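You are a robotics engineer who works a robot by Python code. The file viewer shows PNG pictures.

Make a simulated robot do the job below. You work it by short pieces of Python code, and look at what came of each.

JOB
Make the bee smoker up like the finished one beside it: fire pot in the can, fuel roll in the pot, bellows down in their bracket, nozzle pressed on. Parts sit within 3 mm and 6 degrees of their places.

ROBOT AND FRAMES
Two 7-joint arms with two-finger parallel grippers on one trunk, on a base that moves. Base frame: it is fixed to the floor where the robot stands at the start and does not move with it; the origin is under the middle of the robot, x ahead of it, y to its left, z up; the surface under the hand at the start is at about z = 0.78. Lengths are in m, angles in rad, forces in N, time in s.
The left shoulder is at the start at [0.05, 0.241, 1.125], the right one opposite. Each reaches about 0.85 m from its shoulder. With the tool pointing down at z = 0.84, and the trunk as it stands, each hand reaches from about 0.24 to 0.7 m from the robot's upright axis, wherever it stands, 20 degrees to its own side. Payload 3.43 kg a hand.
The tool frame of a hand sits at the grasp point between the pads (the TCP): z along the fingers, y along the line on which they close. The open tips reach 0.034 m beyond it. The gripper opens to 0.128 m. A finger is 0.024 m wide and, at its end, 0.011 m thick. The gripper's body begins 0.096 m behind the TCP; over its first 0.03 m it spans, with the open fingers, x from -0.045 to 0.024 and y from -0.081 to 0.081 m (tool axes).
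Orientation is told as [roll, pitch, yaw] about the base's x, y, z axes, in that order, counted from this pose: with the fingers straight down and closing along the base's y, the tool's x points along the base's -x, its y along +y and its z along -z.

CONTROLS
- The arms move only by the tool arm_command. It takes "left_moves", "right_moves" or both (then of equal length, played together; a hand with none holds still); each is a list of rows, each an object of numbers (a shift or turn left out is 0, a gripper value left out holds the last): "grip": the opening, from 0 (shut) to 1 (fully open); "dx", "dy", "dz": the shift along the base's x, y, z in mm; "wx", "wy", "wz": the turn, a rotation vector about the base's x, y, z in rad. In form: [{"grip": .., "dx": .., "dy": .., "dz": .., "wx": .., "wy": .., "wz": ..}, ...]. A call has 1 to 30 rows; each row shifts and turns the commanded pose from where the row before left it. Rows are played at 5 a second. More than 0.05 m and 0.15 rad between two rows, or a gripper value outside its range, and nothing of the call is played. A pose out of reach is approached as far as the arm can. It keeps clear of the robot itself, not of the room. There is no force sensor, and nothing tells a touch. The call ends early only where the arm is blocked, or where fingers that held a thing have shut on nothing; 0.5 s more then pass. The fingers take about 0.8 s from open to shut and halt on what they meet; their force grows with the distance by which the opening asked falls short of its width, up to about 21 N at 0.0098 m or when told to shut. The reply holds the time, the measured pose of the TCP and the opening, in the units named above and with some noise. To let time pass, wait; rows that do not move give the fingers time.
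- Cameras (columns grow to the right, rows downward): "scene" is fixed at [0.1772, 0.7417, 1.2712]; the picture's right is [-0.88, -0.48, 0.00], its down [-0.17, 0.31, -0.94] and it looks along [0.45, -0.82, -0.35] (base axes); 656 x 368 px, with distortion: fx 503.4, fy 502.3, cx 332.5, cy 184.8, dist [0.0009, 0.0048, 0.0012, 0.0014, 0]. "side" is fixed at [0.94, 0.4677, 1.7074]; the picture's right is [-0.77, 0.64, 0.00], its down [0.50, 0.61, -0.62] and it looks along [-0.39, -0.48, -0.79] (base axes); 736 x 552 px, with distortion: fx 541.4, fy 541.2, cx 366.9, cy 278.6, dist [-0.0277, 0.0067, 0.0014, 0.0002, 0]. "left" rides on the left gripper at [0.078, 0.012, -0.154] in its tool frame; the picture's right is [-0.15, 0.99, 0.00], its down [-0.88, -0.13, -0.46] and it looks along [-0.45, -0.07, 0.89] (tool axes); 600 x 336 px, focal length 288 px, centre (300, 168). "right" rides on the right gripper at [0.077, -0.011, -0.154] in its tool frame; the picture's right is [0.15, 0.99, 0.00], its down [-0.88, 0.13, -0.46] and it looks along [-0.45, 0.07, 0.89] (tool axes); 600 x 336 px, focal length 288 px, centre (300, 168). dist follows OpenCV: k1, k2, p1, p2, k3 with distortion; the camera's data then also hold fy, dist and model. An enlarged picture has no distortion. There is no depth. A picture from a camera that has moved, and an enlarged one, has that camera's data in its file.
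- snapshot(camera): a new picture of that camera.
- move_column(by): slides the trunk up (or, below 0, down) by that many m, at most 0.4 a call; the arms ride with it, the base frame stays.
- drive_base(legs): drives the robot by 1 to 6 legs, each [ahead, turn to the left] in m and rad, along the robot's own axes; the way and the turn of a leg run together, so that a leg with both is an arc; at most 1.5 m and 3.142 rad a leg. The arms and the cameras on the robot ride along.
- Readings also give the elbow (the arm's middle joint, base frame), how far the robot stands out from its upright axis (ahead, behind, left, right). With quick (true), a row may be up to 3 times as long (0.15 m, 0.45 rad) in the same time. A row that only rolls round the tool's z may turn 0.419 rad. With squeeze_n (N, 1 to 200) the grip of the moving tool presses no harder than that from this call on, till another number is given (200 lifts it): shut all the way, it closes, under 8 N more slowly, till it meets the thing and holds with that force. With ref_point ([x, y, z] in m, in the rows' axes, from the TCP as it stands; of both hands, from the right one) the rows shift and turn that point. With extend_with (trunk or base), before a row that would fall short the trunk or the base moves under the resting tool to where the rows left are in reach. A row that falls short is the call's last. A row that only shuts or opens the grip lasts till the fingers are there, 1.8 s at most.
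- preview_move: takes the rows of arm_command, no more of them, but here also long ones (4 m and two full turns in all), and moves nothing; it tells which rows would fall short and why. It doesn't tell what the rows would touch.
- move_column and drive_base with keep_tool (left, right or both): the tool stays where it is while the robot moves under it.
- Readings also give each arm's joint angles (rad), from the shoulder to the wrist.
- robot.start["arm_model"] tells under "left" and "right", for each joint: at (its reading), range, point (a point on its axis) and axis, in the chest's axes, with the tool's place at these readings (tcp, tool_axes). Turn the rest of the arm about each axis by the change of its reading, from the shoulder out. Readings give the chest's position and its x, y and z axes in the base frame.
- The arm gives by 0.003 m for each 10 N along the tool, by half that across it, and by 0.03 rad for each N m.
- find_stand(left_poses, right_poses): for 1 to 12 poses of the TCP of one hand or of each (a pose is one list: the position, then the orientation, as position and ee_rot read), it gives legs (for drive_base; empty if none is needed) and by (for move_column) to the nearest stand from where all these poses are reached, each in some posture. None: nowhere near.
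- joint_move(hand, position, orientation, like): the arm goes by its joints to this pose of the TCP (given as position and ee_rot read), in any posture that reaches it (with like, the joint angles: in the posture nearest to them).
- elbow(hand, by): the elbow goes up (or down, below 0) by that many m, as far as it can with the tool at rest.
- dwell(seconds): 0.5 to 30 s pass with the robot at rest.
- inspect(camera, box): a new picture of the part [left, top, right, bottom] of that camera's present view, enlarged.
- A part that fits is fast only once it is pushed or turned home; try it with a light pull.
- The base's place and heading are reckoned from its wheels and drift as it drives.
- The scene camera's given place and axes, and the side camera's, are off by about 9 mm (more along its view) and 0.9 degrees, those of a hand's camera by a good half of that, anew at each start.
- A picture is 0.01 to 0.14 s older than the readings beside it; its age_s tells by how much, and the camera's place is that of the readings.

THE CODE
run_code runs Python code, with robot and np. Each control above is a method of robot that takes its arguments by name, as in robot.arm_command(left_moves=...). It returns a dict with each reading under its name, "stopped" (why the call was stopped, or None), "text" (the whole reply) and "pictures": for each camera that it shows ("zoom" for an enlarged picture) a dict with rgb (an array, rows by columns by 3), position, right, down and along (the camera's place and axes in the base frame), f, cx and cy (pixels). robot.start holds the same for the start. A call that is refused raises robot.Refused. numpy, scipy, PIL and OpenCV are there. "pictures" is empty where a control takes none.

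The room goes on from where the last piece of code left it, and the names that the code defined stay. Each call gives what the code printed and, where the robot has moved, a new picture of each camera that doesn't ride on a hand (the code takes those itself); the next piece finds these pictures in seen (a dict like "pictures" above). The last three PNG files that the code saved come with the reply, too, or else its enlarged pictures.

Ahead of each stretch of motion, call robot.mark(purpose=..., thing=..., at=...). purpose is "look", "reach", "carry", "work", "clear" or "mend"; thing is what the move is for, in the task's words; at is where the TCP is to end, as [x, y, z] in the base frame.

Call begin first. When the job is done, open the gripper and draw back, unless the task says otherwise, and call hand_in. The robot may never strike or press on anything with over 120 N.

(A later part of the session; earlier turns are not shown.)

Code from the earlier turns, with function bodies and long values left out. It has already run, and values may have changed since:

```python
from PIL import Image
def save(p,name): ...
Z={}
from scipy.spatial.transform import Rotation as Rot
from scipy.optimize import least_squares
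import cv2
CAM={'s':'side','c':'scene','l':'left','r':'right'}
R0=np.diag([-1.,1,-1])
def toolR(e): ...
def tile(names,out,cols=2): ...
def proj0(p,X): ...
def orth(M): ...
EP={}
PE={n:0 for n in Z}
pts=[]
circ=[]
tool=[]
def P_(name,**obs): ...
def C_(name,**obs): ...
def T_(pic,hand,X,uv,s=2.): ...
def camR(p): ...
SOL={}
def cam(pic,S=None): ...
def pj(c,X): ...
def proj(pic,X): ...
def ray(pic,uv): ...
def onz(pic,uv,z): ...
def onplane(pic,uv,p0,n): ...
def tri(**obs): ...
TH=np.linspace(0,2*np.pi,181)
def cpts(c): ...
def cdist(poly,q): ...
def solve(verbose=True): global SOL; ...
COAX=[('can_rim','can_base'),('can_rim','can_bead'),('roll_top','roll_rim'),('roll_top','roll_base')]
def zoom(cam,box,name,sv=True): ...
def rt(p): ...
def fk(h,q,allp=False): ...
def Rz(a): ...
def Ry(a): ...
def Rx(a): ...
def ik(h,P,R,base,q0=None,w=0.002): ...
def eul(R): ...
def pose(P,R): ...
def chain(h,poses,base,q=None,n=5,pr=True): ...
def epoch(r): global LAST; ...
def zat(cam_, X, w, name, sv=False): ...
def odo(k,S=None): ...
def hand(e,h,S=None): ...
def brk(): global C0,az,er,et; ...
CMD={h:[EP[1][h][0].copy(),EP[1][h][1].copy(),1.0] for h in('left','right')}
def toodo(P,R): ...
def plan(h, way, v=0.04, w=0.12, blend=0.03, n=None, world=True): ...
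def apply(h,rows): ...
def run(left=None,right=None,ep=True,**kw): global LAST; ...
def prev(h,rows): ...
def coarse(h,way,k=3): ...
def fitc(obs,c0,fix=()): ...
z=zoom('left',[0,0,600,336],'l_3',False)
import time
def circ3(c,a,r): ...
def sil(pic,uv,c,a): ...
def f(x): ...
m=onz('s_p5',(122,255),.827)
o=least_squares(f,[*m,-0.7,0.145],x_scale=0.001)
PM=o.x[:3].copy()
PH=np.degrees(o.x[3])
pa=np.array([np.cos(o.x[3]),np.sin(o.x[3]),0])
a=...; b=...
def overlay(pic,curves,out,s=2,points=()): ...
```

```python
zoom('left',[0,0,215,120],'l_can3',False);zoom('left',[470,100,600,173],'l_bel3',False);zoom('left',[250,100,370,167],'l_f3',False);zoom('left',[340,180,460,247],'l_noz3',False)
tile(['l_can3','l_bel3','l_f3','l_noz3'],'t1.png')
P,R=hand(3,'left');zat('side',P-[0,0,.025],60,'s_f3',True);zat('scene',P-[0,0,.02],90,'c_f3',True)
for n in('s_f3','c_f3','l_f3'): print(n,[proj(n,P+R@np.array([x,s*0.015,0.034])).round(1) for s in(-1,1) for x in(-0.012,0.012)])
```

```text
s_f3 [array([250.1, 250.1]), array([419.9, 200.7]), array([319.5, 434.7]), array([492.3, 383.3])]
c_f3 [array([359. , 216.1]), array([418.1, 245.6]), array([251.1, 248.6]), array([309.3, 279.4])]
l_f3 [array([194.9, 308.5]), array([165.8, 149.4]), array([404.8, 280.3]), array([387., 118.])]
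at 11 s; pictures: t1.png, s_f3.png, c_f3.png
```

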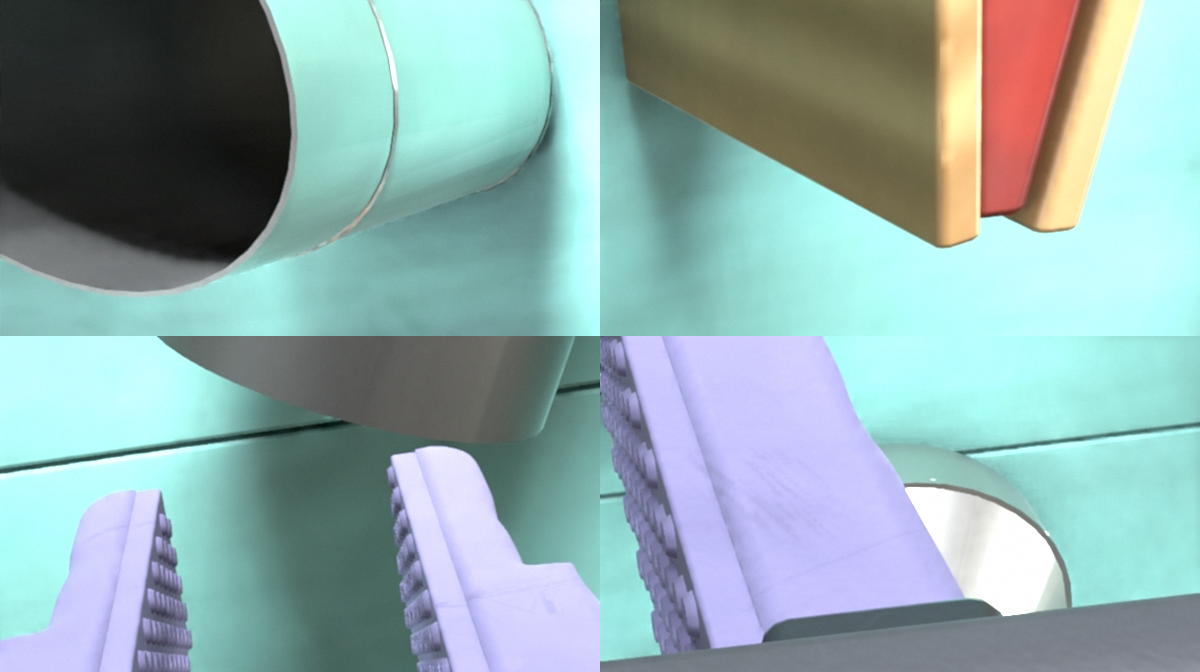

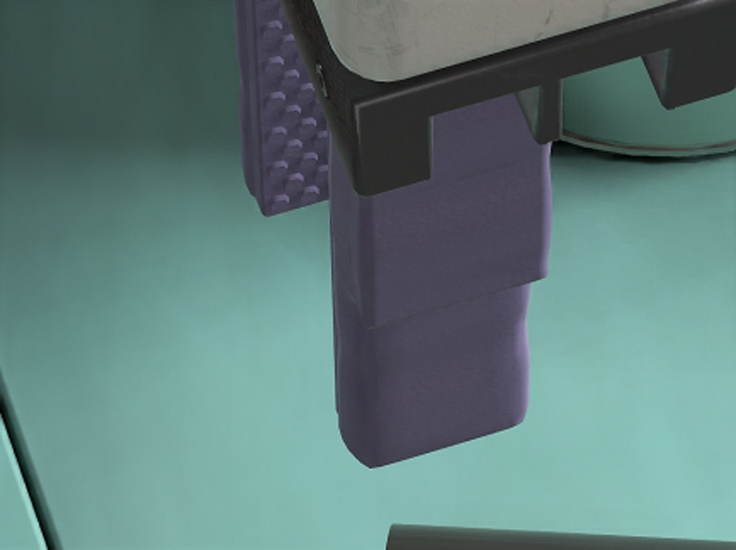

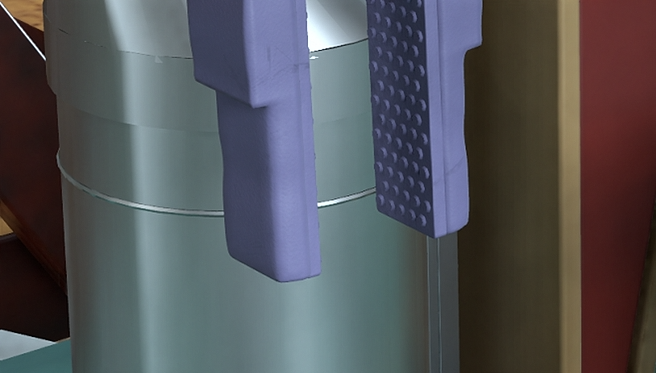

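```python
C_('can_rim',l_can3=[(294,135),(140,294),(260,241),(20,265)]);C_('can_bead',l_can3=[(397,105)]);C_('can_base',l_can3=[(552,90)])
P_('BN',l_bel3=(359,241));P_('FN',l_bel3=(458,227))
C_('noz_rim',l_noz3=[(330,149),(471,255),(425,182)]);C_('noz_base',l_noz3=[(305,107)])
C_('m_bead',c_f3=[(220,214),(57,160),(345,201)])
g=0.0149
T_('l_f3','left',[.012,-g,.034],(160,153),3);T_('l_f3','left',[.012,g,.034],(391,119),3)
T_('s_f3','left',[-.012,-g,.034],(265,217),3);T_('c_f3','left',[-.012,-g,.034],(377,208));T_('c_f3','left',[.012,-g,.034],(435,238));T_('c_f3','left',[.012,g,.034],(321,274))
SOL['fing']=np.zeros(3); EPS=[.0006,.001]; EXTRA=[]
def solve(verbose=True,only=None):
    global SOL
    S=dict(SOL)
    for o in pts+circ:
        if o[0][0] in 'lr': S.setdefault(f'ep_{PE[o[0]]}_{CAM[o[0][0]]}',np.zeros(6))
    for o in tool: S.setdefault(f'ep_{PE[o[0]]}_{o[1]}',np.zeros(6))
    for n in {o[1] for o in pts}:
        if n not in S: S[n]=tri(**{o[0]:o[2] for o in pts if o[1]==n})
    keys=list(S); ix=np.cumsum([0]+[len(S[k]) for k in keys])
    un=lambda x:{k:x[ix[i]:ix[i+1]] for i,k in enumerate(keys)}
    lab=[]
    def res(x,L=False):
        s=un(x); r=[]; cc={}; pc={}
        def C(p):
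            if p not in cc: cc[p]=cam(p,s)
            return cc[p]
        def add(v,l):
            v=np.atleast_1d(v); r.extend(v)
            if L: lab.extend([l]*len(v))
        for p,n,uv in pts: add((pj(C(p),s[n])-uv)/2.5,(p,n))
        for p,n,uv in circ:
            if (p,n) not in pc: pc[p,n]=pj(C(p),cpts(s[n]))
            add(cdist(pc[p,n],uv)/1.2,(p,n,uv.tolist()))
        for p,h,X,uv,sg in tool:
            P,R=hand(PE[p],h,s); add((pj(C(p),P+R@(X+np.sign(X)*s['fing']))-uv)/sg,(p,h,uv.tolist()))
        for k in keys:
            if k in('cam_side','cam_scene'): add(s[k]/np.array([.007,.007,.014,.011,.011,.011]),k)
            elif k.startswith('cam_'): add(s[k]/np.array([.004,.004,.007,.007,.007,.007]),k)
            elif k.startswith('ep_'): add(s[k]/np.array([EPS[0]]*3+[EPS[1]]*3),k)
            elif k=='fing': add(s[k]/np.array([.001,.001,.001]),k)
            elif k.startswith('odo'): add(s[k]/np.array([.01,.01,.02]),k)
        for a,b in COAX: add((s[a][:2]-s[b][:2])/0.0001,(a,b))
        for k in('roll_base','noz_base','BWb'): add((s[k][2]-s['can_base'][2]+.001)/0.001,k+'z')
        return np.array(r)
    o=least_squares(res,np.concatenate([S[k] for k in keys]),x_scale=0.001,loss='soft_l1',f_scale=2,max_nfev=15)
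    SOL=un(o.x); r=res(o.x,True); sd=un(np.sqrt(np.diag(np.linalg.pinv(o.jac.T@o.jac))))
    if verbose:
        for k in keys:
            if only is None or k.startswith(only): print(k,SOL[k].round(4),(sd[k]*1000).round(1))
    print('cost',o.cost,'rms',np.sqrt((r**2).mean()),[(lab[i],round(float(r[i]),1)) for i in np.where(abs(r)>2)[0]])
solve(only=('can','roll','cam','ep','odo','fing','noz','pot','FW','FN'))
```

```text
can_rim [ 0.5124 -0.0209  0.9483  0.0494] [0.7 0.7 1.1 0.2]
can_base [ 0.5124 -0.0209  0.7802  0.0506] [0.7 0.7 1.4 0.3]
can_bead [ 0.5124 -0.0209  0.907   0.0508] [0.7 0.7 1.2 0.2]
pot_rim [0.6582 0.1043 0.9404 0.0438] [0.9 0.8 1.2 0.2]
roll_base [ 0.4502 -0.3119  0.7795  0.0348] [0.9 1.  1.5 0.2]
cam_side [-0.0027  0.001  -0.0034  0.0084 -0.0049 -0.0072] [2.1 1.8 2.  1.7 1.9 1.6]
cam_scene [ 0.002  -0.0064  0.0091 -0.0031  0.0014 -0.0018] [1.7 2.  1.6 2.2 2.  1.5]
cam_left [-0.0059  0.0038  0.0024  0.01    0.0016 -0.0001] [0.4 0.6 1.  1.7 1.6 1.7]
cam_right [ 0.0016 -0.0015 -0.0035  0.0015  0.0003  0.0097] [0.5 0.7 1.2 2.2 1.9 2. ]
ep_0_left [-0.0002  0.0003 -0.0005  0.0003  0.0002 -0.0001] [0.5 0.5 0.5 0.9 0.9 1. ]
ep_0_right [ 0.0002 -0.0003 -0.0002 -0.0002  0.0001 -0.0001] [0.5 0.5 0.5 1.  1.  1. ]
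roll_top [ 0.4502 -0.3119  0.9183] [0.9 1.  1.4]
FN [0.7959 0.2884 0.8936] [1.4 1.2 1.4]
FW [0.6259 0.3494 0.893 ] [1.2 1.  1.4]
noz_rim [0.9122 0.1153 0.7982 0.0523] [1.4 1.2 1.4 0.2]
noz_base [0.9121 0.1153 0.7784 0.0528] [1.4 1.2 1.4 0.3]
odo_1 [ 0.0015 -0.0008 -0.001 ] [0.8 0.7 1.7]
ep_1_left [ 0.0005 -0.0001  0.0004 -0.0002 -0.0005 -0.0001] [0.5 0.5 0.5 0.9 0.9 0.9]
ep_1_right [ 0.      0.      0.0001  0.0002 -0.0001 -0.0001] [0.5 0.5 0.6 1.  1.  0.9]
fing [-0.0002  0.0011  0.0002] [0.1 0.2 1. ]
ep_3_left [-0.0005  0.0001  0.0002 -0.      0.0006  0.0001] [0.6 0.5 0.5 0.9 1.  0.9]
cost 39.54096315963166 rms 0.5081125012521912 [(('s_model', 'mnoz_rim', [528.0, 335.0]), 3.1), (('s_model', 'mnoz_rim', [390.0, 234.0]), -2.7)]
at 11 s; pictures: none, as the robot has not moved
```

```python
o=least_squares(f,[*m,-0.7,0.145],x_scale=0.001);print(o.x,np.degrees(o.x[3]),np.round(o.fun,1)); PM=o.x[:3].copy();PH=np.degrees(o.x[3]);pa=np.array([np.cos(o.x[3]),np.sin(o.x[3]),0])
print([(tri(s_p5=a,c_p5=b)-PM)@pa for a,b in[((643,346),(290,266)),((638,172),(423,237))]])
CMD['left'][0]+=np.array([.0015,-.0006,-.0003]); CMD['left'][1]=Rot.from_rotvec([-.002,0,.001]).as_matrix()@CMD['left'][1]
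def opening(rows,m): rows[0]['grip']=float(min(1,m/0.128)); return rows
def fl(v): return [float(x) for x in v]
Rg=Rz(PH)@Ry(22)@R0; GA=PM-pa*0.07; G=GA-Rg[:,2]*0.010
robot.mark(purpose='mend',thing='fire pot',at=fl(G))
r=run(left=opening(plan('left',[(G-Rg[:,2]*0.09,Rg,None)],w=0.1),0.128))
z=zoom('left',[0,0,600,336],'l_4',False); overlay('l_4',[circ3(PM,pa,.0444),circ3(PM-pa*.144,pa,.0444),cpts(SOL['can_rim'])],'o.png');
```

```text
[ 0.6703  0.1031  0.8225 -0.7422  0.147 ] -42.52402812497791 [-0.1  0.6  1.4  0.4  0.7 -1.5  0.  -0.8 -0.4  1.7 -1.1 -0.9  1.5 -0.1  0.  -0.8 -0.6 -0.1]
[np.float64(-0.16129578244545179), np.float64(-0.16135031064633595)]
left t 12.9 pos [0.6447 0.1271 0.9157] err mm [0.  1.1 0.4] mrad [0. 3. 1.] open 0.128 q [1.599, 0.41, -1.845, 1.037, 1.758, -1.744, 0.061] chest z 1.1917
left reading vs camera place [-0.4 -0.9 -0.3] [ 0.4  0.4 -0.3]
right reading vs camera place [-1.2 -0.6 -0.5] [ 0.5  2.8 -0. ]
at 13 s; pictures: scene, side, o.png
```

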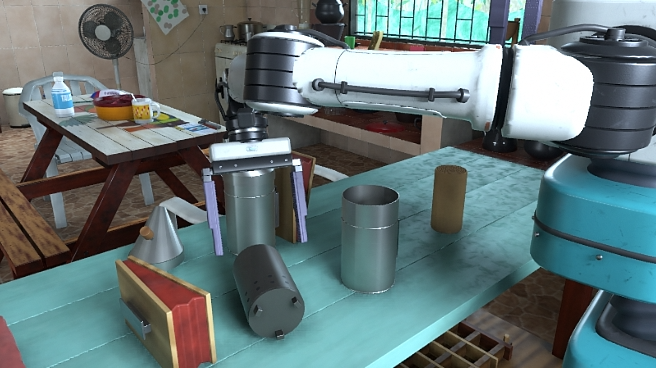

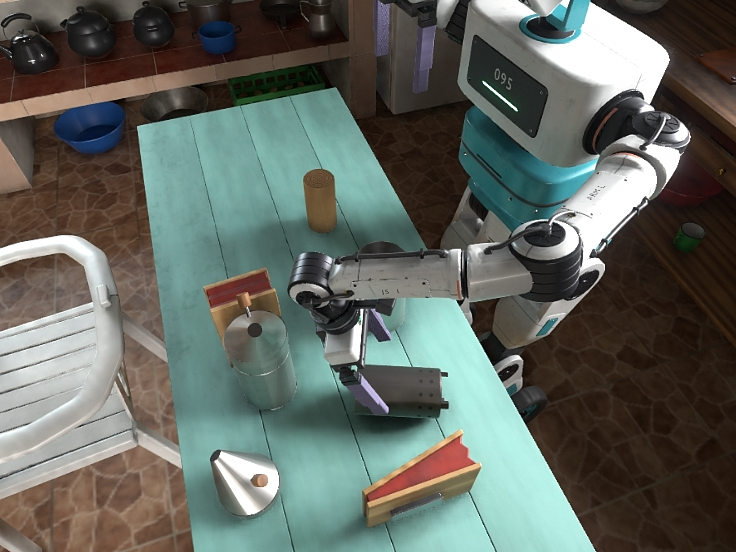

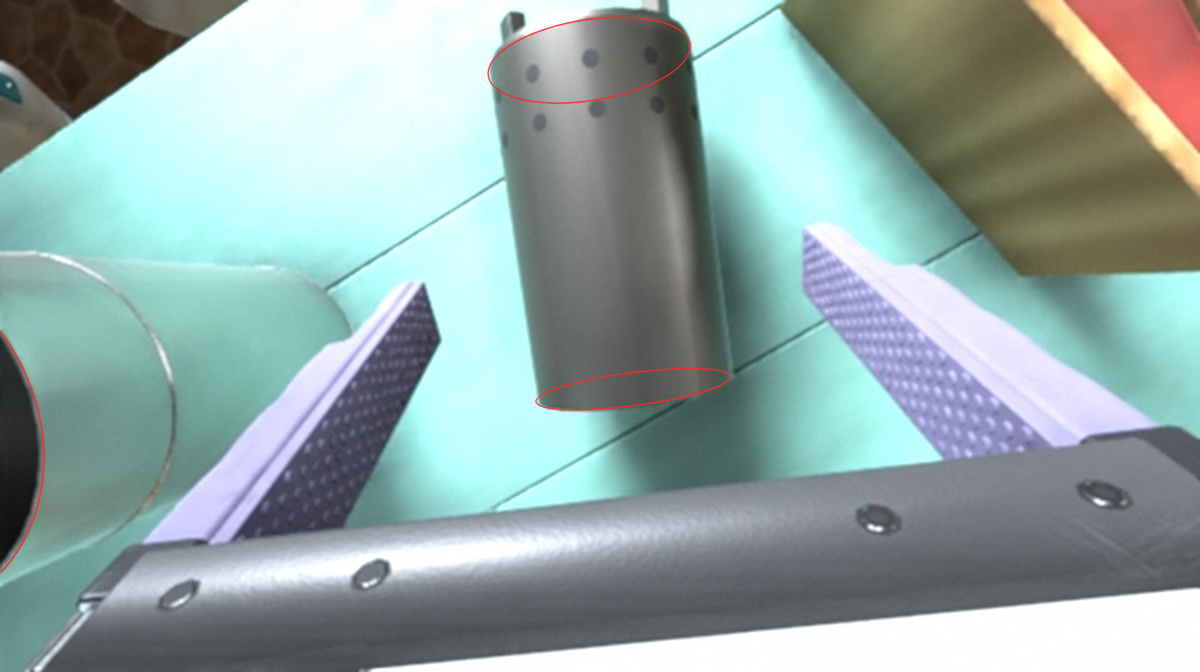

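```python
PS=np.array([0.652,0.112,0.0]); ax=np.array([-pa[1],pa[0],0])
def upose(th,xy,z):
    R=Rot.from_rotvec(-ax*np.radians(th)).as_matrix()@Rg; return (np.r_[xy[:2],z]-R[:,2]*0.010,R,None)
way=[upose(4,GA,.855),upose(45,(GA+PS)/2,.90),upose(90,PS,.888)]
prev('left',coarse('left',[(G,Rg)]+way+[upose(90,PS,.87)]))
robot.mark(purpose='mend',thing='fire pot',at=fl(G))
r=run(left=plan('left',[(G,Rg,None)],v=0.025)+[dict(grip=0.0)],ep=False,squeeze_n=16)
if 0.08<r['left_opening']<0.095 and not r['stopped']:
    robot.mark(purpose='mend',thing='fire pot',at=fl(way[-1][0]))
    r=run(left=plan('left',way,v=0.025,w=0.11,blend=0.015))
    zat('side',[*PS[:2],.88],140,'s_p6',True);zat('scene',[*PS[:2],.88],220,'c_p6',True)
```

```text
15 rows: every row is in reach
left t 16.2 pos [0.619  0.1493 0.8326] err mm [-0.8  0.5  0.8] mrad [-1.  1.  2.] open 0.0887 q [1.48, 0.483, -1.901, 1.143, 1.698, -1.581, 0.105] chest z 1.1909
left t 20.2 pos [0.6422 0.1204 0.8917] err mm [-1.4  1.2 -0. ] mrad [-0.  4. -2.] open 0.0887 q [0.531, 1.234, -1.101, 1.981, -0.281, -0.201, 1.419] chest z 1.1913
left reading vs camera place [ 1.9 -1.3  0.8] [0.6 1.3 0.2]
right reading vs camera place [-1.2 -0.5 -0.5] [ 0.8  1.3 -0.2]
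at 20 s; pictures: scene, side, s_p6.png, c_p6.png
```

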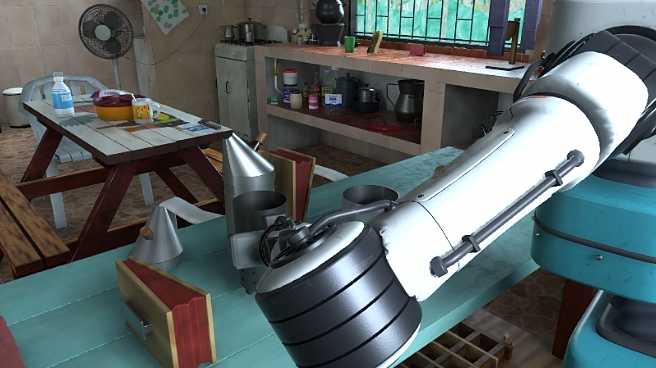

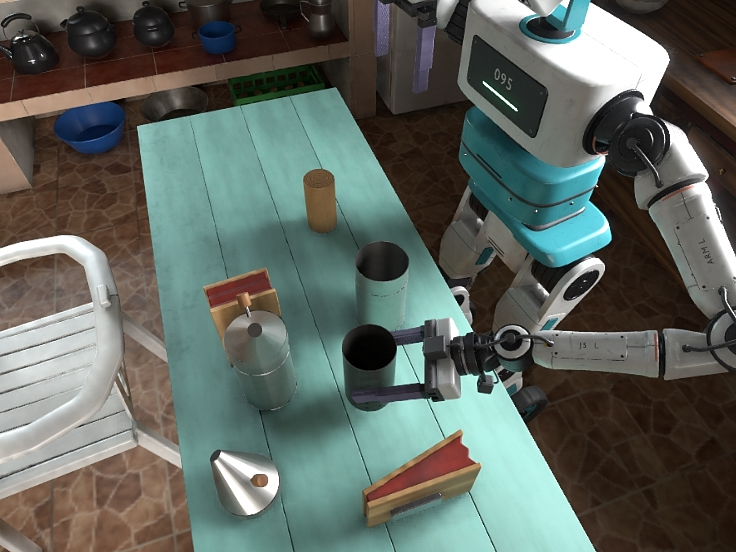

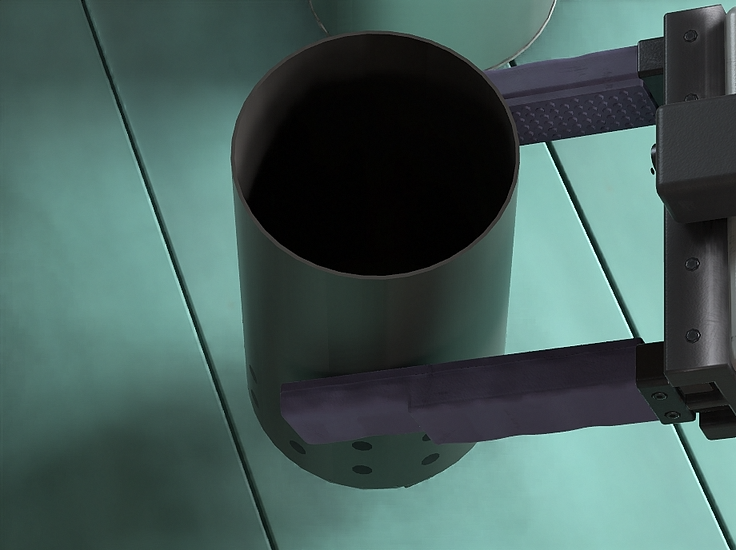

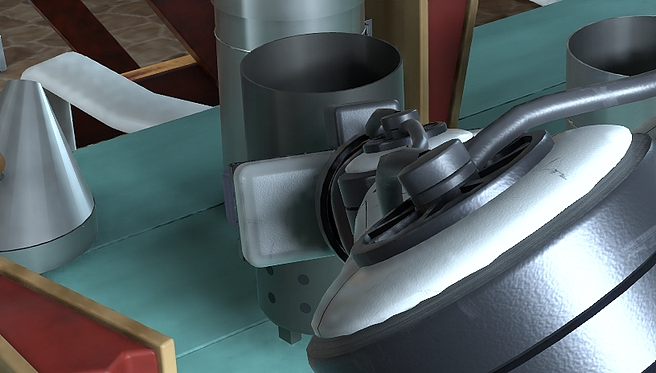

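```python
c=fitc(dict(s_p6=[(232,158),(518,155),(378,32),(375,277)],c_p6=[(240,68),(402,61),(320,33),(320,95)]),[*PS[:2],.958,.0438])
a=overlay('s_p6',[cpts(c),cpts([c[0],c[1],c[2]-.144,.0443])],None,1);b=overlay('c_p6',[cpts(c),cpts([c[0],c[1],c[2]-.144,.0443])],None,1)
zoom('left',[0,0,600,336],'l_5',False);d=overlay('l_5',[cpts([c[0],c[1],c[2]-.144,.0443])],None,1)
tile([a,b,d],'t.png')
```

```text
circle [0.6514 0.1131 0.9585 0.0441] res [-0.  -0.1 -0.  -1.   1.3 -0.2  0.4  1.4]
at 20 s; pictures: t.png
```

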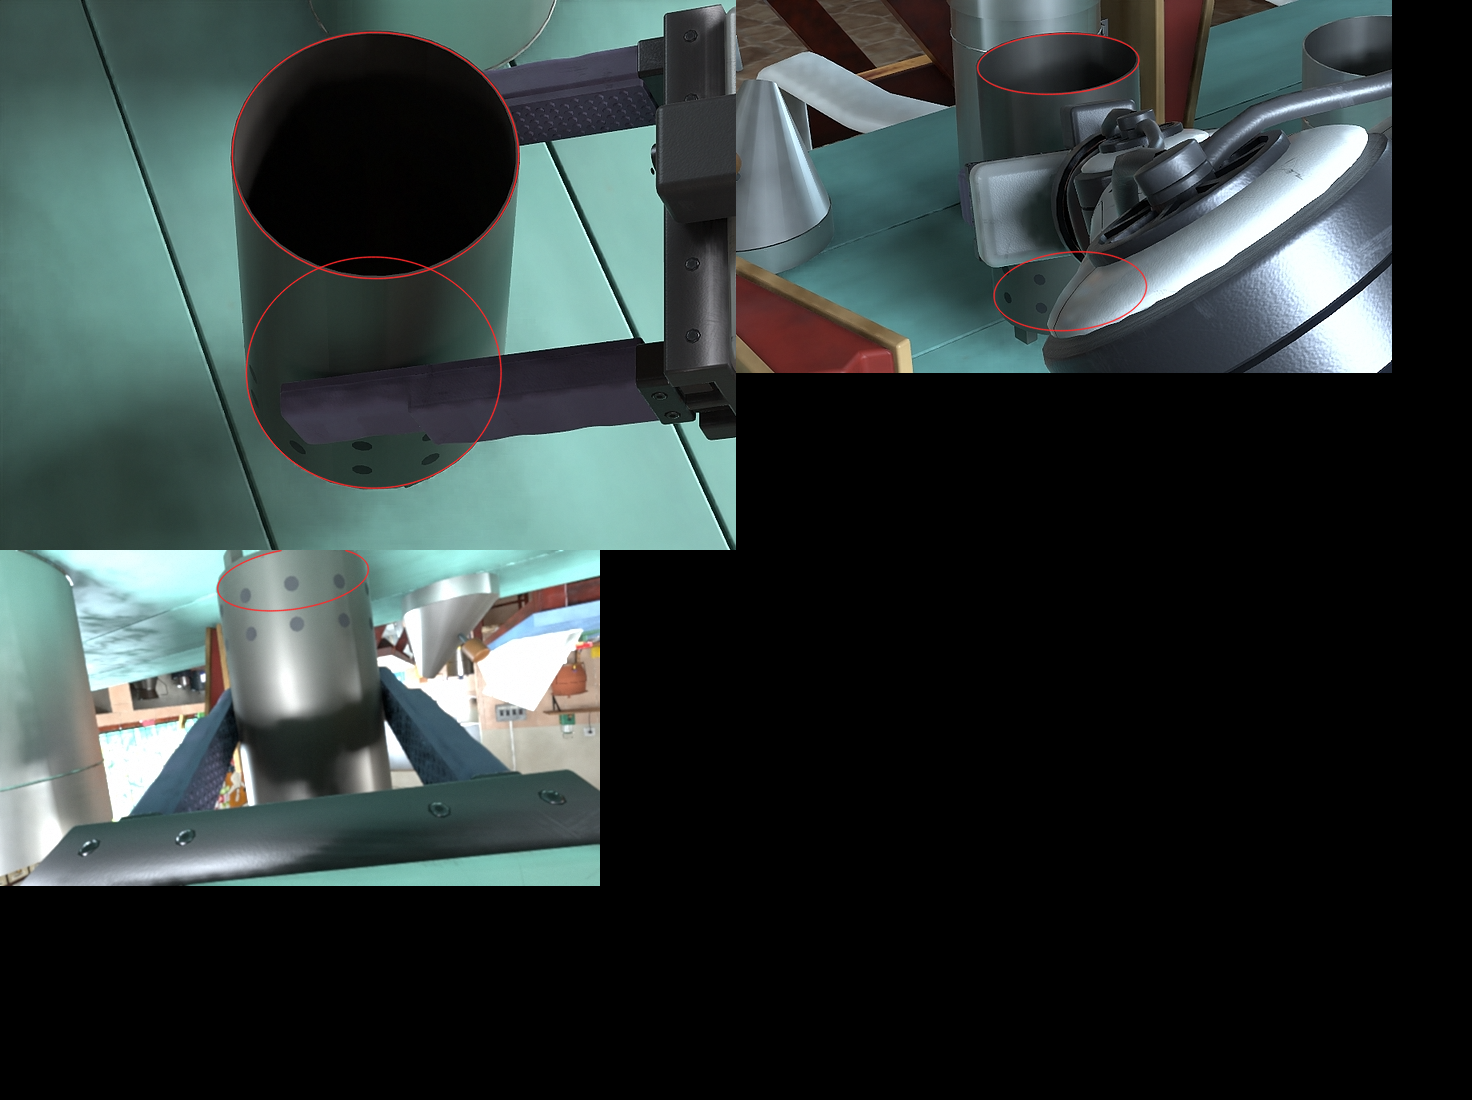

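```python
robot.mark(purpose='mend',thing='fire pot',at=fl(CMD['left'][0]-[0,0,.0185]))
r=run(left=[dict(dz=-7),dict(dz=-7),dict(dz=-3),dict(dz=-1.5),dict(dz=0),dict(grip=0.92)],ep=False)
pc=c[:2].copy(); RP=Rz(-30)@R0
def grip_after(h,rows,cond,m):
    P=CMD[h][0].copy()
    for row in rows:
        if cond(P): row['grip']=float(min(1,m/0.128)); break
        P+=np.array([row[k] for k in('dx','dy','dz')])/1000
    return rows
if r['left_opening']>0.11 and not r['stopped']:
    rows=grip_after('left',plan('left',[([*(pc-pa[:2]*.008),.995],Rz(PH+2)@Ry(-48)@R0,None),([*pc,.992],RP,None)],v=0.035,w=0.125,blend=0.02),lambda P:P[2]>0.975,0.04)
    robot.mark(purpose='mend',thing='fire pot',at=fl([*pc,.992]))
    r=run(left=rows)
    zat('side',[*pc,.945],120,'s_p7');zat('scene',[*pc,.945],110,'c_p7');zat('left',[*pc,.94],260,'l_p7');tile(['s_p7','c_p7','l_p7'],'t.png')
```

```text
left t 21.8 pos [0.6428 0.1203 0.8741] err mm [-0.8  1.1  0.9] mrad [-0.  3. -3.] open 0.1176 q [0.469, 1.196, -1.063, 1.937, -0.377, -0.183, 1.473] chest z 1.1897
left t 24.9 pos [0.6487 0.1134 0.9916] err mm [-1.1 -0.6 -0.4] mrad [6. 0. 1.] open 0.0567 q [1.726, 0.696, -1.695, 1.478, 1.689, -1.562, 0.447] chest z 1.1941
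left reading vs camera place [1.  0.4 0.8] [-0.8  3.  -0.4]
right reading vs camera place [-1.2 -0.4 -0.6] [ 0.8  2.9 -0.1]
at 25 s; pictures: scene, side, t.png
```

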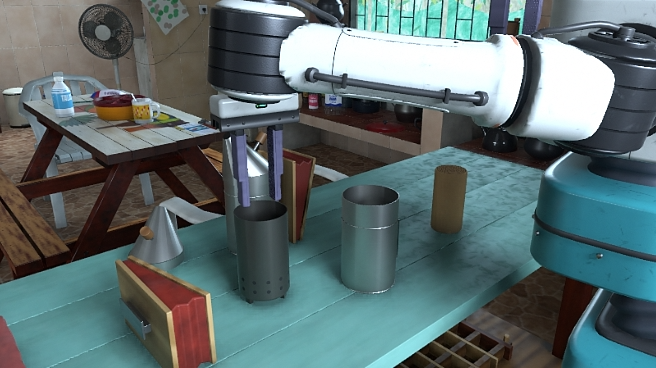

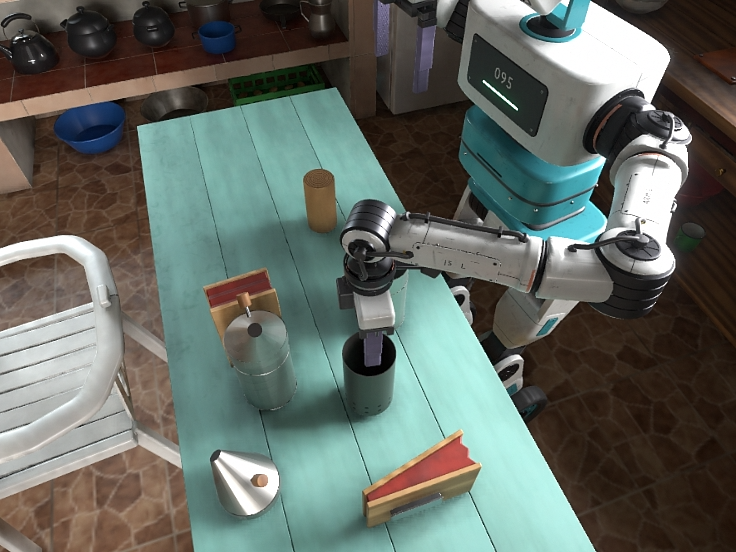

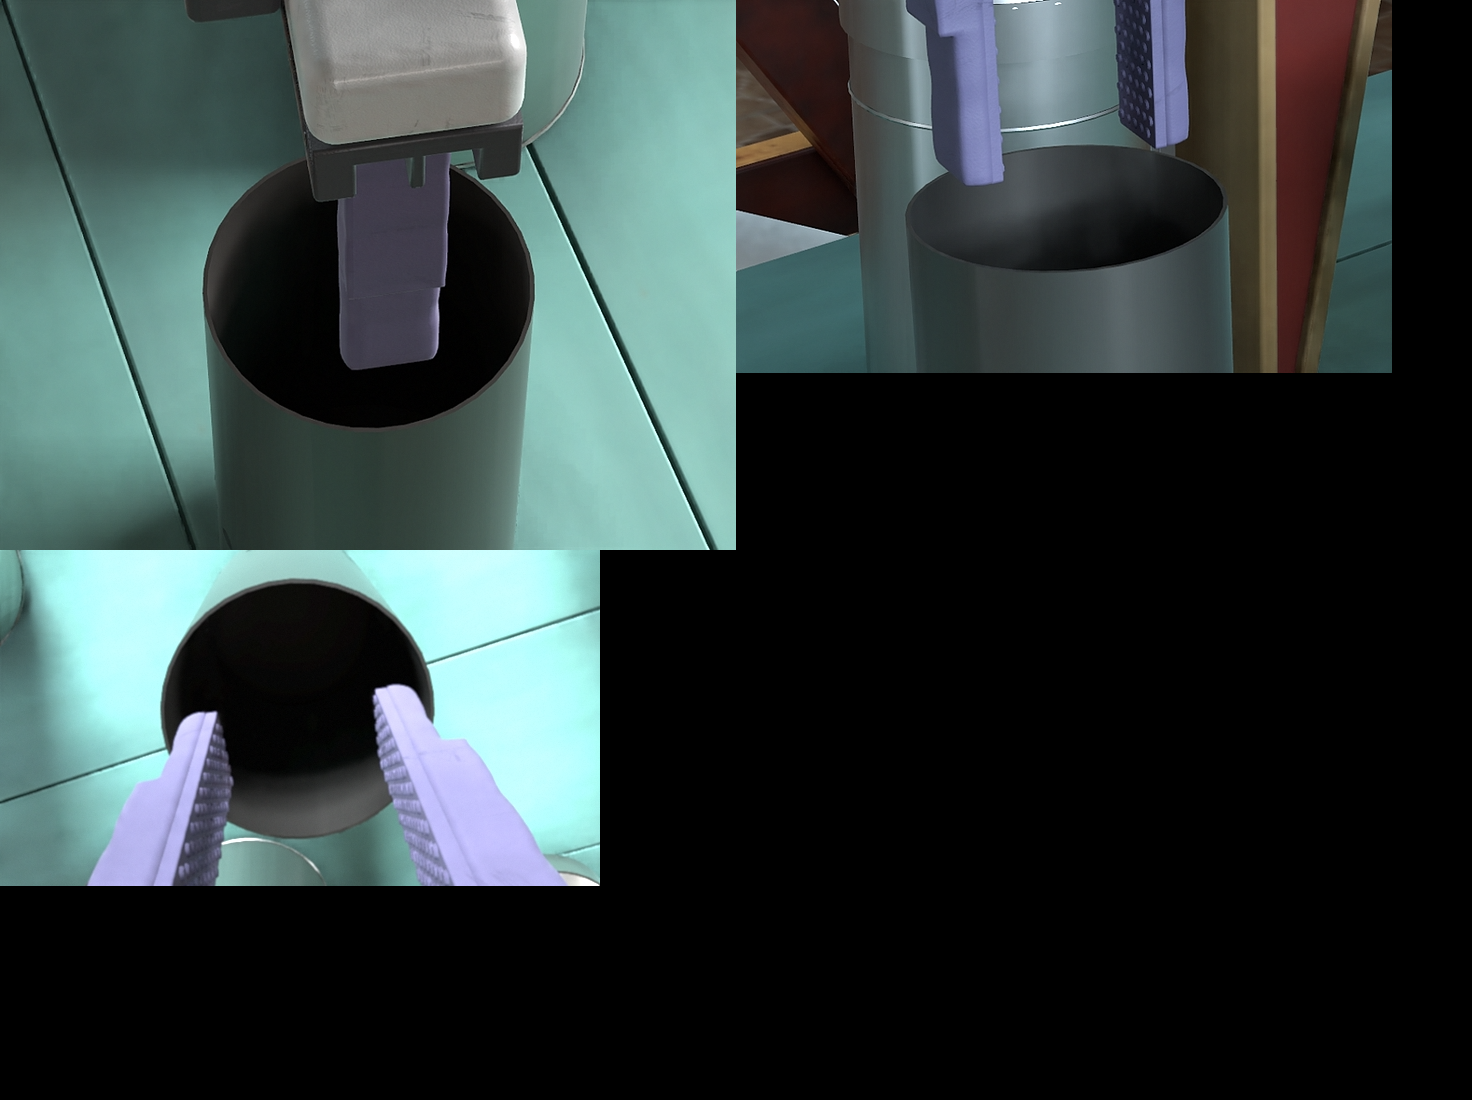

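```python
c=fitc(dict(s_p7=[(205,292),(533,288),(368,428),(290,166)],c_p7=[(171,217),(490,200),(335,145),(335,271)],l_p7=[(162,160),(433,150),(300,30),(298,287)]),[*pc,.9404,.0438])
c2=fitc(dict(l_p7=[(162,160),(433,150),(300,30),(298,287)]),c,fix=(2,))
print(hand(max(EP),'left')[0])
zoom('left',[230,100,390,190],'l_f7')
P,R=hand(max(EP),'left')
print([proj('l_f7',P+R@np.array([.012,s*0.0211,0.034])).round(1) for s in(-1,1)])
print([ (round(x['dz']),x.get('grip')) for x in rows])
```

```text
circle [0.6512 0.1126 0.9406 0.0439] res [ 0.5  0.4 -1.3 -2.4  2.  -1.   0.8  0.5  2.5 -1.6 -0.   0. ]
circle [0.6508 0.1121 0.9406 0.044 ] res [ 0.2  0.2 -0.2 -0.2]
[0.6508 0.1127 0.992 ]
[array([167.4, 116.6]), array([397.1,  84. ])]
[(11, None), (22, None), (33, None), (33, None), (22, None), (0, 0.3125), (0, None), (0, None), (0, None), (0, None), (0, None), (0, None), (0, None)]
at 25 s; pictures: l_f7.png
```

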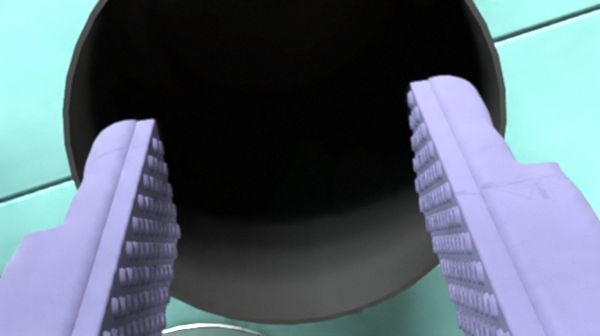

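```python
pc=c[:2].copy()
robot.mark(purpose='reach',thing='fire pot',at=fl([*pc,.945]))
r=run(left=[dict(dz=-8),dict(dz=-12),dict(dz=-12),dict(dz=-10),dict(dz=-5)],ep=False,squeeze_n=200)
if abs(r['left_position'][2]-CMD['left'][0][2])<0.003:
    r=run(left=[dict(grip=0.070/0.128),dict(dz=0)])
zat('side',[*pc,.945],120,'s_p7');zat('scene',[*pc,.945],110,'c_p7');zat('left',[*pc,.94],300,'l_p7');tile(['s_p7','c_p7','l_p7'],'t.png')
```

```text
left t 26.5 pos [0.6499 0.1152 0.9452] err mm [0.1 1.2 0.2] mrad [-0.  1. -0.] open 0.0401 q [1.669, 0.702, -1.745, 1.487, 1.655, -1.466, 0.449] chest z 1.1906
left t 31.9 pos [0.6484 0.1148 0.9448] err mm [-1.4  0.8 -0.2] mrad [ 1.  0. -0.] open 0.0586 q [1.669, 0.702, -1.745, 1.491, 1.653, -1.466, 0.452] chest z 1.1906
left reading vs camera place [ 0.6  0.3 -0.4] [ 0.4 -0.7  1.1]
right reading vs camera place [-1.2 -0.6 -0.6] [ 0.7  3.  -0.1]
at 33 s; pictures: scene, side, t.png
```

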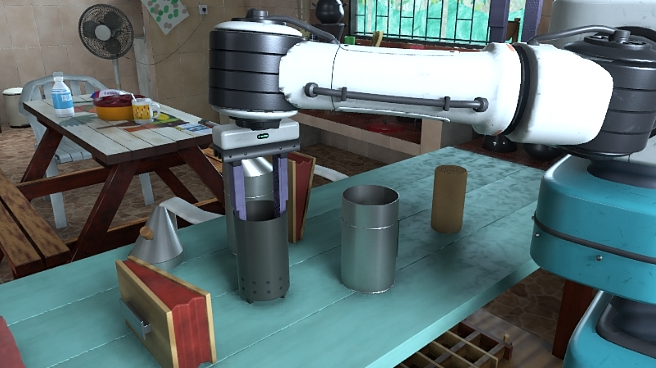

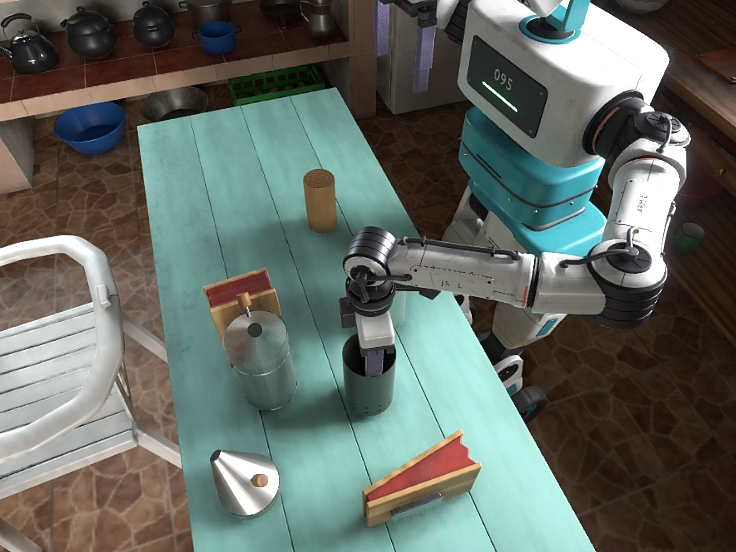

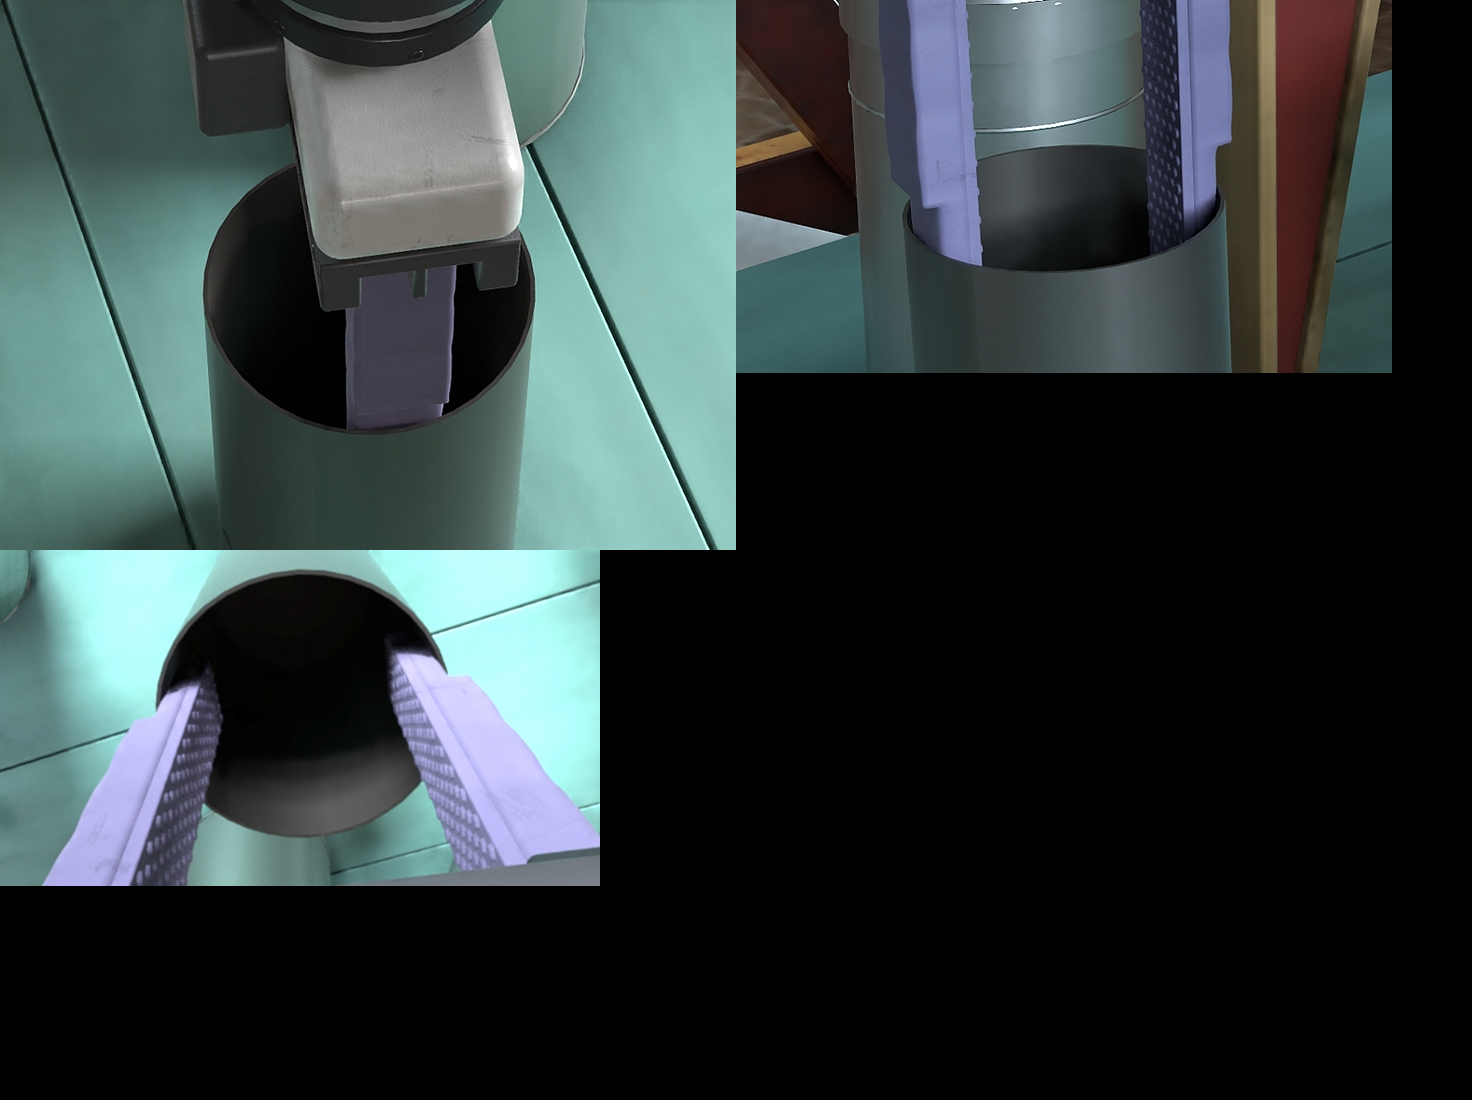

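```python
cc=SOL['can_rim'][:2].copy()
def rimrow(p):
    g=p['rgb'].astype(float).mean(2)[:,290:320].mean(1); return int(np.argmax(g<80))
a=rimrow(robot.snapshot(camera='left')['pictures']['left'])
prev('left',coarse('left',[([*pc,1.14],RP),([*cc,1.145],RP),([*cc,.946],RP)]))
robot.mark(purpose='carry',thing='fire pot',at=fl([*cc,.947]))
r=run(left=[dict(dz=6),dict(dz=12),dict(dz=14)],ep=False)
b=rimrow(robot.snapshot(camera='left')['pictures']['left']); print(a,b)
if abs(a-b)<=1:
    r=run(left=plan('left',[([*(pc*.85+cc*.15),1.14],RP,None),([*(pc*.15+cc*.85),1.14],RP,None),([*cc,1.127],RP,None)],v=0.032,blend=0.04))
    zat('side',[*cc,.99],160,'s_p8',True);zat('scene',[*cc,1.02],260,'c_p8',True);zat('right',[*cc,.97],260,'r_p8');zoom('left',[0,0,600,336],'l_p8',False);tile(['r_p8','l_p8'],'t.png')
```

```text
9 rows: every row is in reach
left t 36.5 pos [0.6509 0.1158 0.9756] err mm [ 1.1  1.8 -1.4] mrad [-1.  0.  1.] open 0.0587 q [1.71, 0.703, -1.712, 1.485, 1.681, -1.529, 0.445] chest z 1.1906
91 91
left t 39.7 pos [ 0.5106 -0.0186  1.127 ] err mm [-0.3  1.5  0. ] mrad [-1. -2.  1.] open 0.0586 q [2.007, 0.424, -1.564, 1.674, 1.986, -1.71, 0.956] chest z 1.1911
left reading vs camera place [-0.4 -1.7  0.9] [2.4 1.4 0.3]
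right reading vs camera place [-1.3 -0.4 -0.5] [ 0.8  2.9 -0. ]
at 41 s; pictures: scene, side, s_p8.png, c_p8.png, t.png
```

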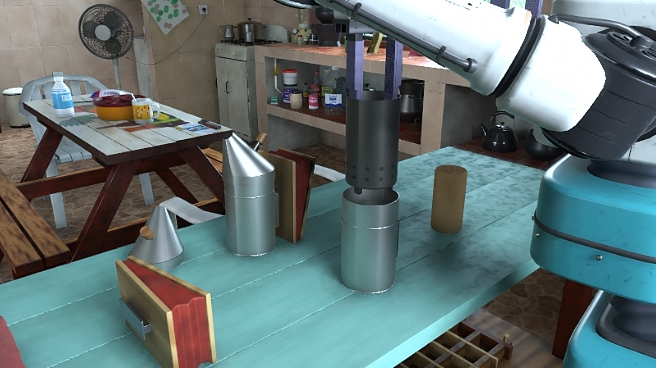

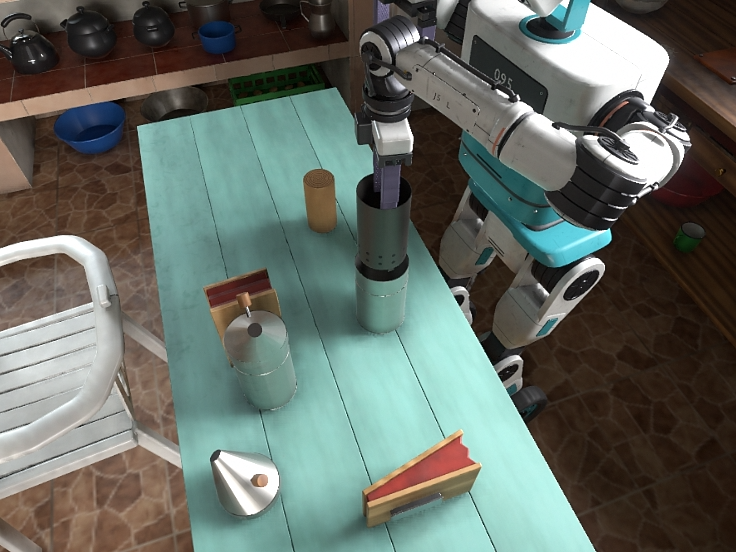

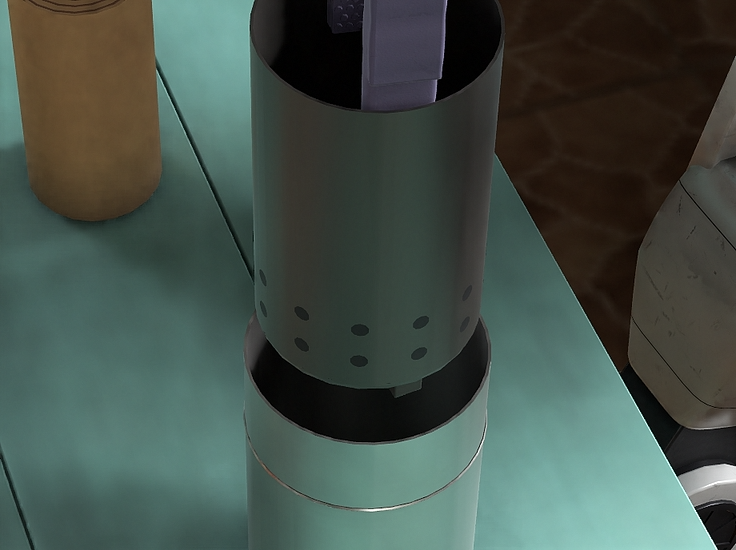

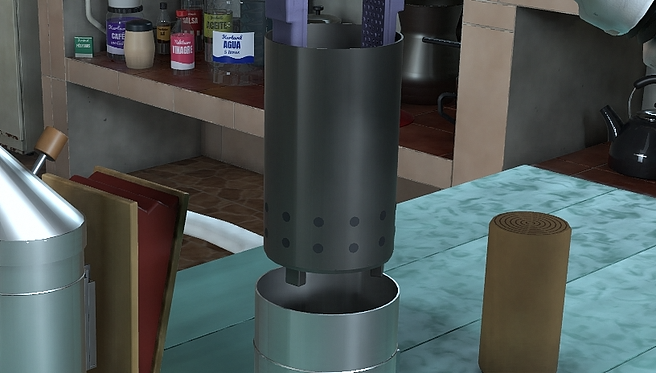

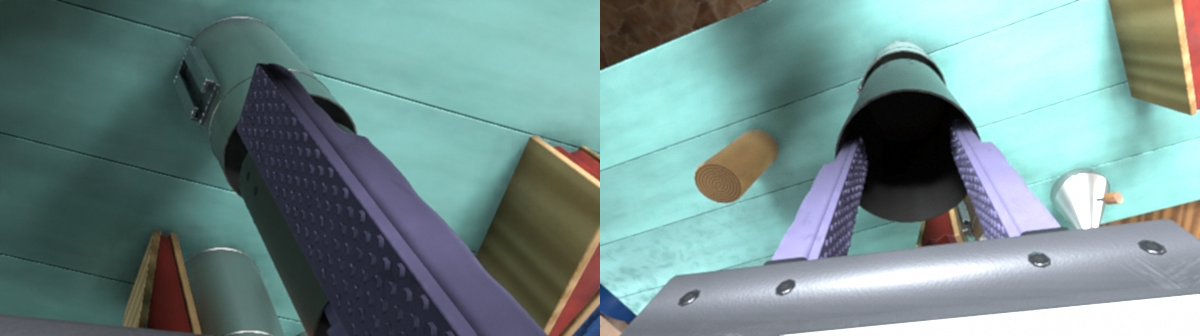

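```python
def big(a,s=1): return a
zat('side',[*cc,.965],84,'s_p9');zat('scene',[*cc,.965],90,'c_p9');zat('side',[*cc,1.12],84,'s_p10');zat('scene',[*cc,1.12],90,'c_p10')
cv=[cpts(SOL['can_rim']),cpts([*cc,.9785,.0444]),cpts([*cc,1.1225,.0439])]
tile([overlay(n,cv,None,1) for n in('s_p9','c_p9')],'t1.png');tile([overlay(n,cv,None,1) for n in('s_p10','c_p10')],'t2.png')
```

```text
at 45 s; pictures: t1.png, t2.png
```

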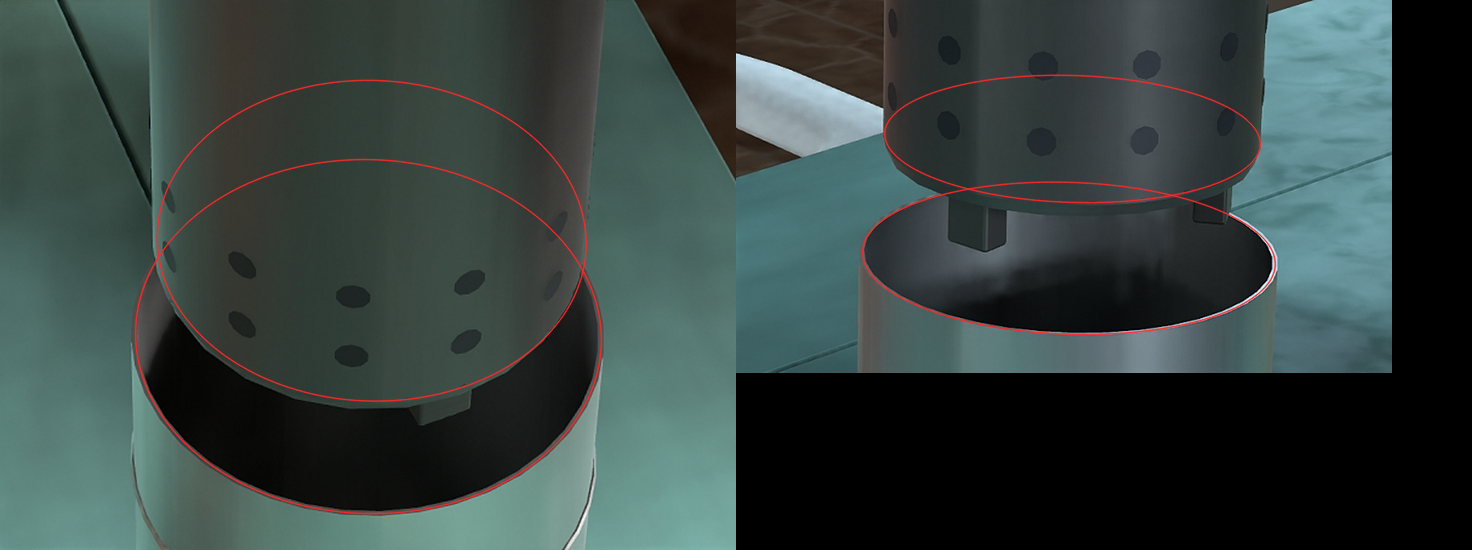

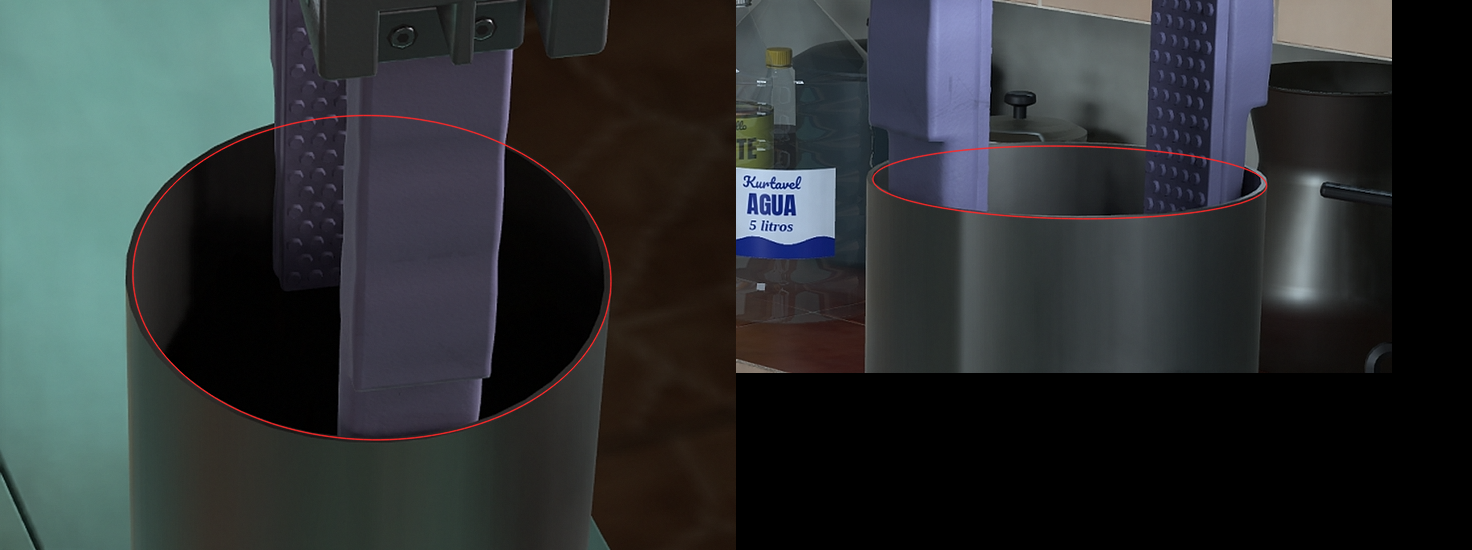

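```python
robot.mark(purpose='carry',thing='fire pot',at=fl([*cc,.9465]))
dz=[-8,-14,-16,-20,-24,-26,-26,-22,-14,-7,-3.5]
rows=[dict(dz=float(d)) for d in dz]; rows[0].update(dx=-0.4)
r=run(left=rows,ep=False)
if abs(r['left_position'][2]-CMD['left'][0][2])<0.004 and not r['stopped']:
    robot.mark(purpose='clear',thing='fire pot',at=fl([*cc,1.03]))
    r=run(left=[dict(grip=0.044/0.128)])
else: epoch(r)
zat('side',[*cc,.945],100,'s_p9');zat('scene',[*cc,.945],100,'c_p9');zat('left',[*cc,.945],340,'l_p9');tile(['s_p9','c_p9','l_p9'],'t.png')
```

```text
left t 47.2 pos [ 0.5105 -0.0196  0.9486] err mm [-0.   0.5  2.1] mrad [ 3. -3.  1.] open 0.0586 q [1.73, 0.445, -1.775, 1.831, 1.674, -1.407, 1.037] chest z 1.1908
left t 48.5 pos [ 0.5096 -0.0193  0.9471] err mm [-0.9  0.8  0.6] mrad [ 0.  4. -0.] open 0.0443 q [1.723, 0.447, -1.777, 1.829, 1.674, -1.403, 1.033] chest z 1.1903
left reading vs camera place [ 1.1 -0.1  0.6] [ 1.1 -0.7  2.3]
right reading vs camera place [-1.5 -1.8  0.3] [ 0.7  2.8 -0.1]
at 49 s; pictures: scene, side, t.png
```

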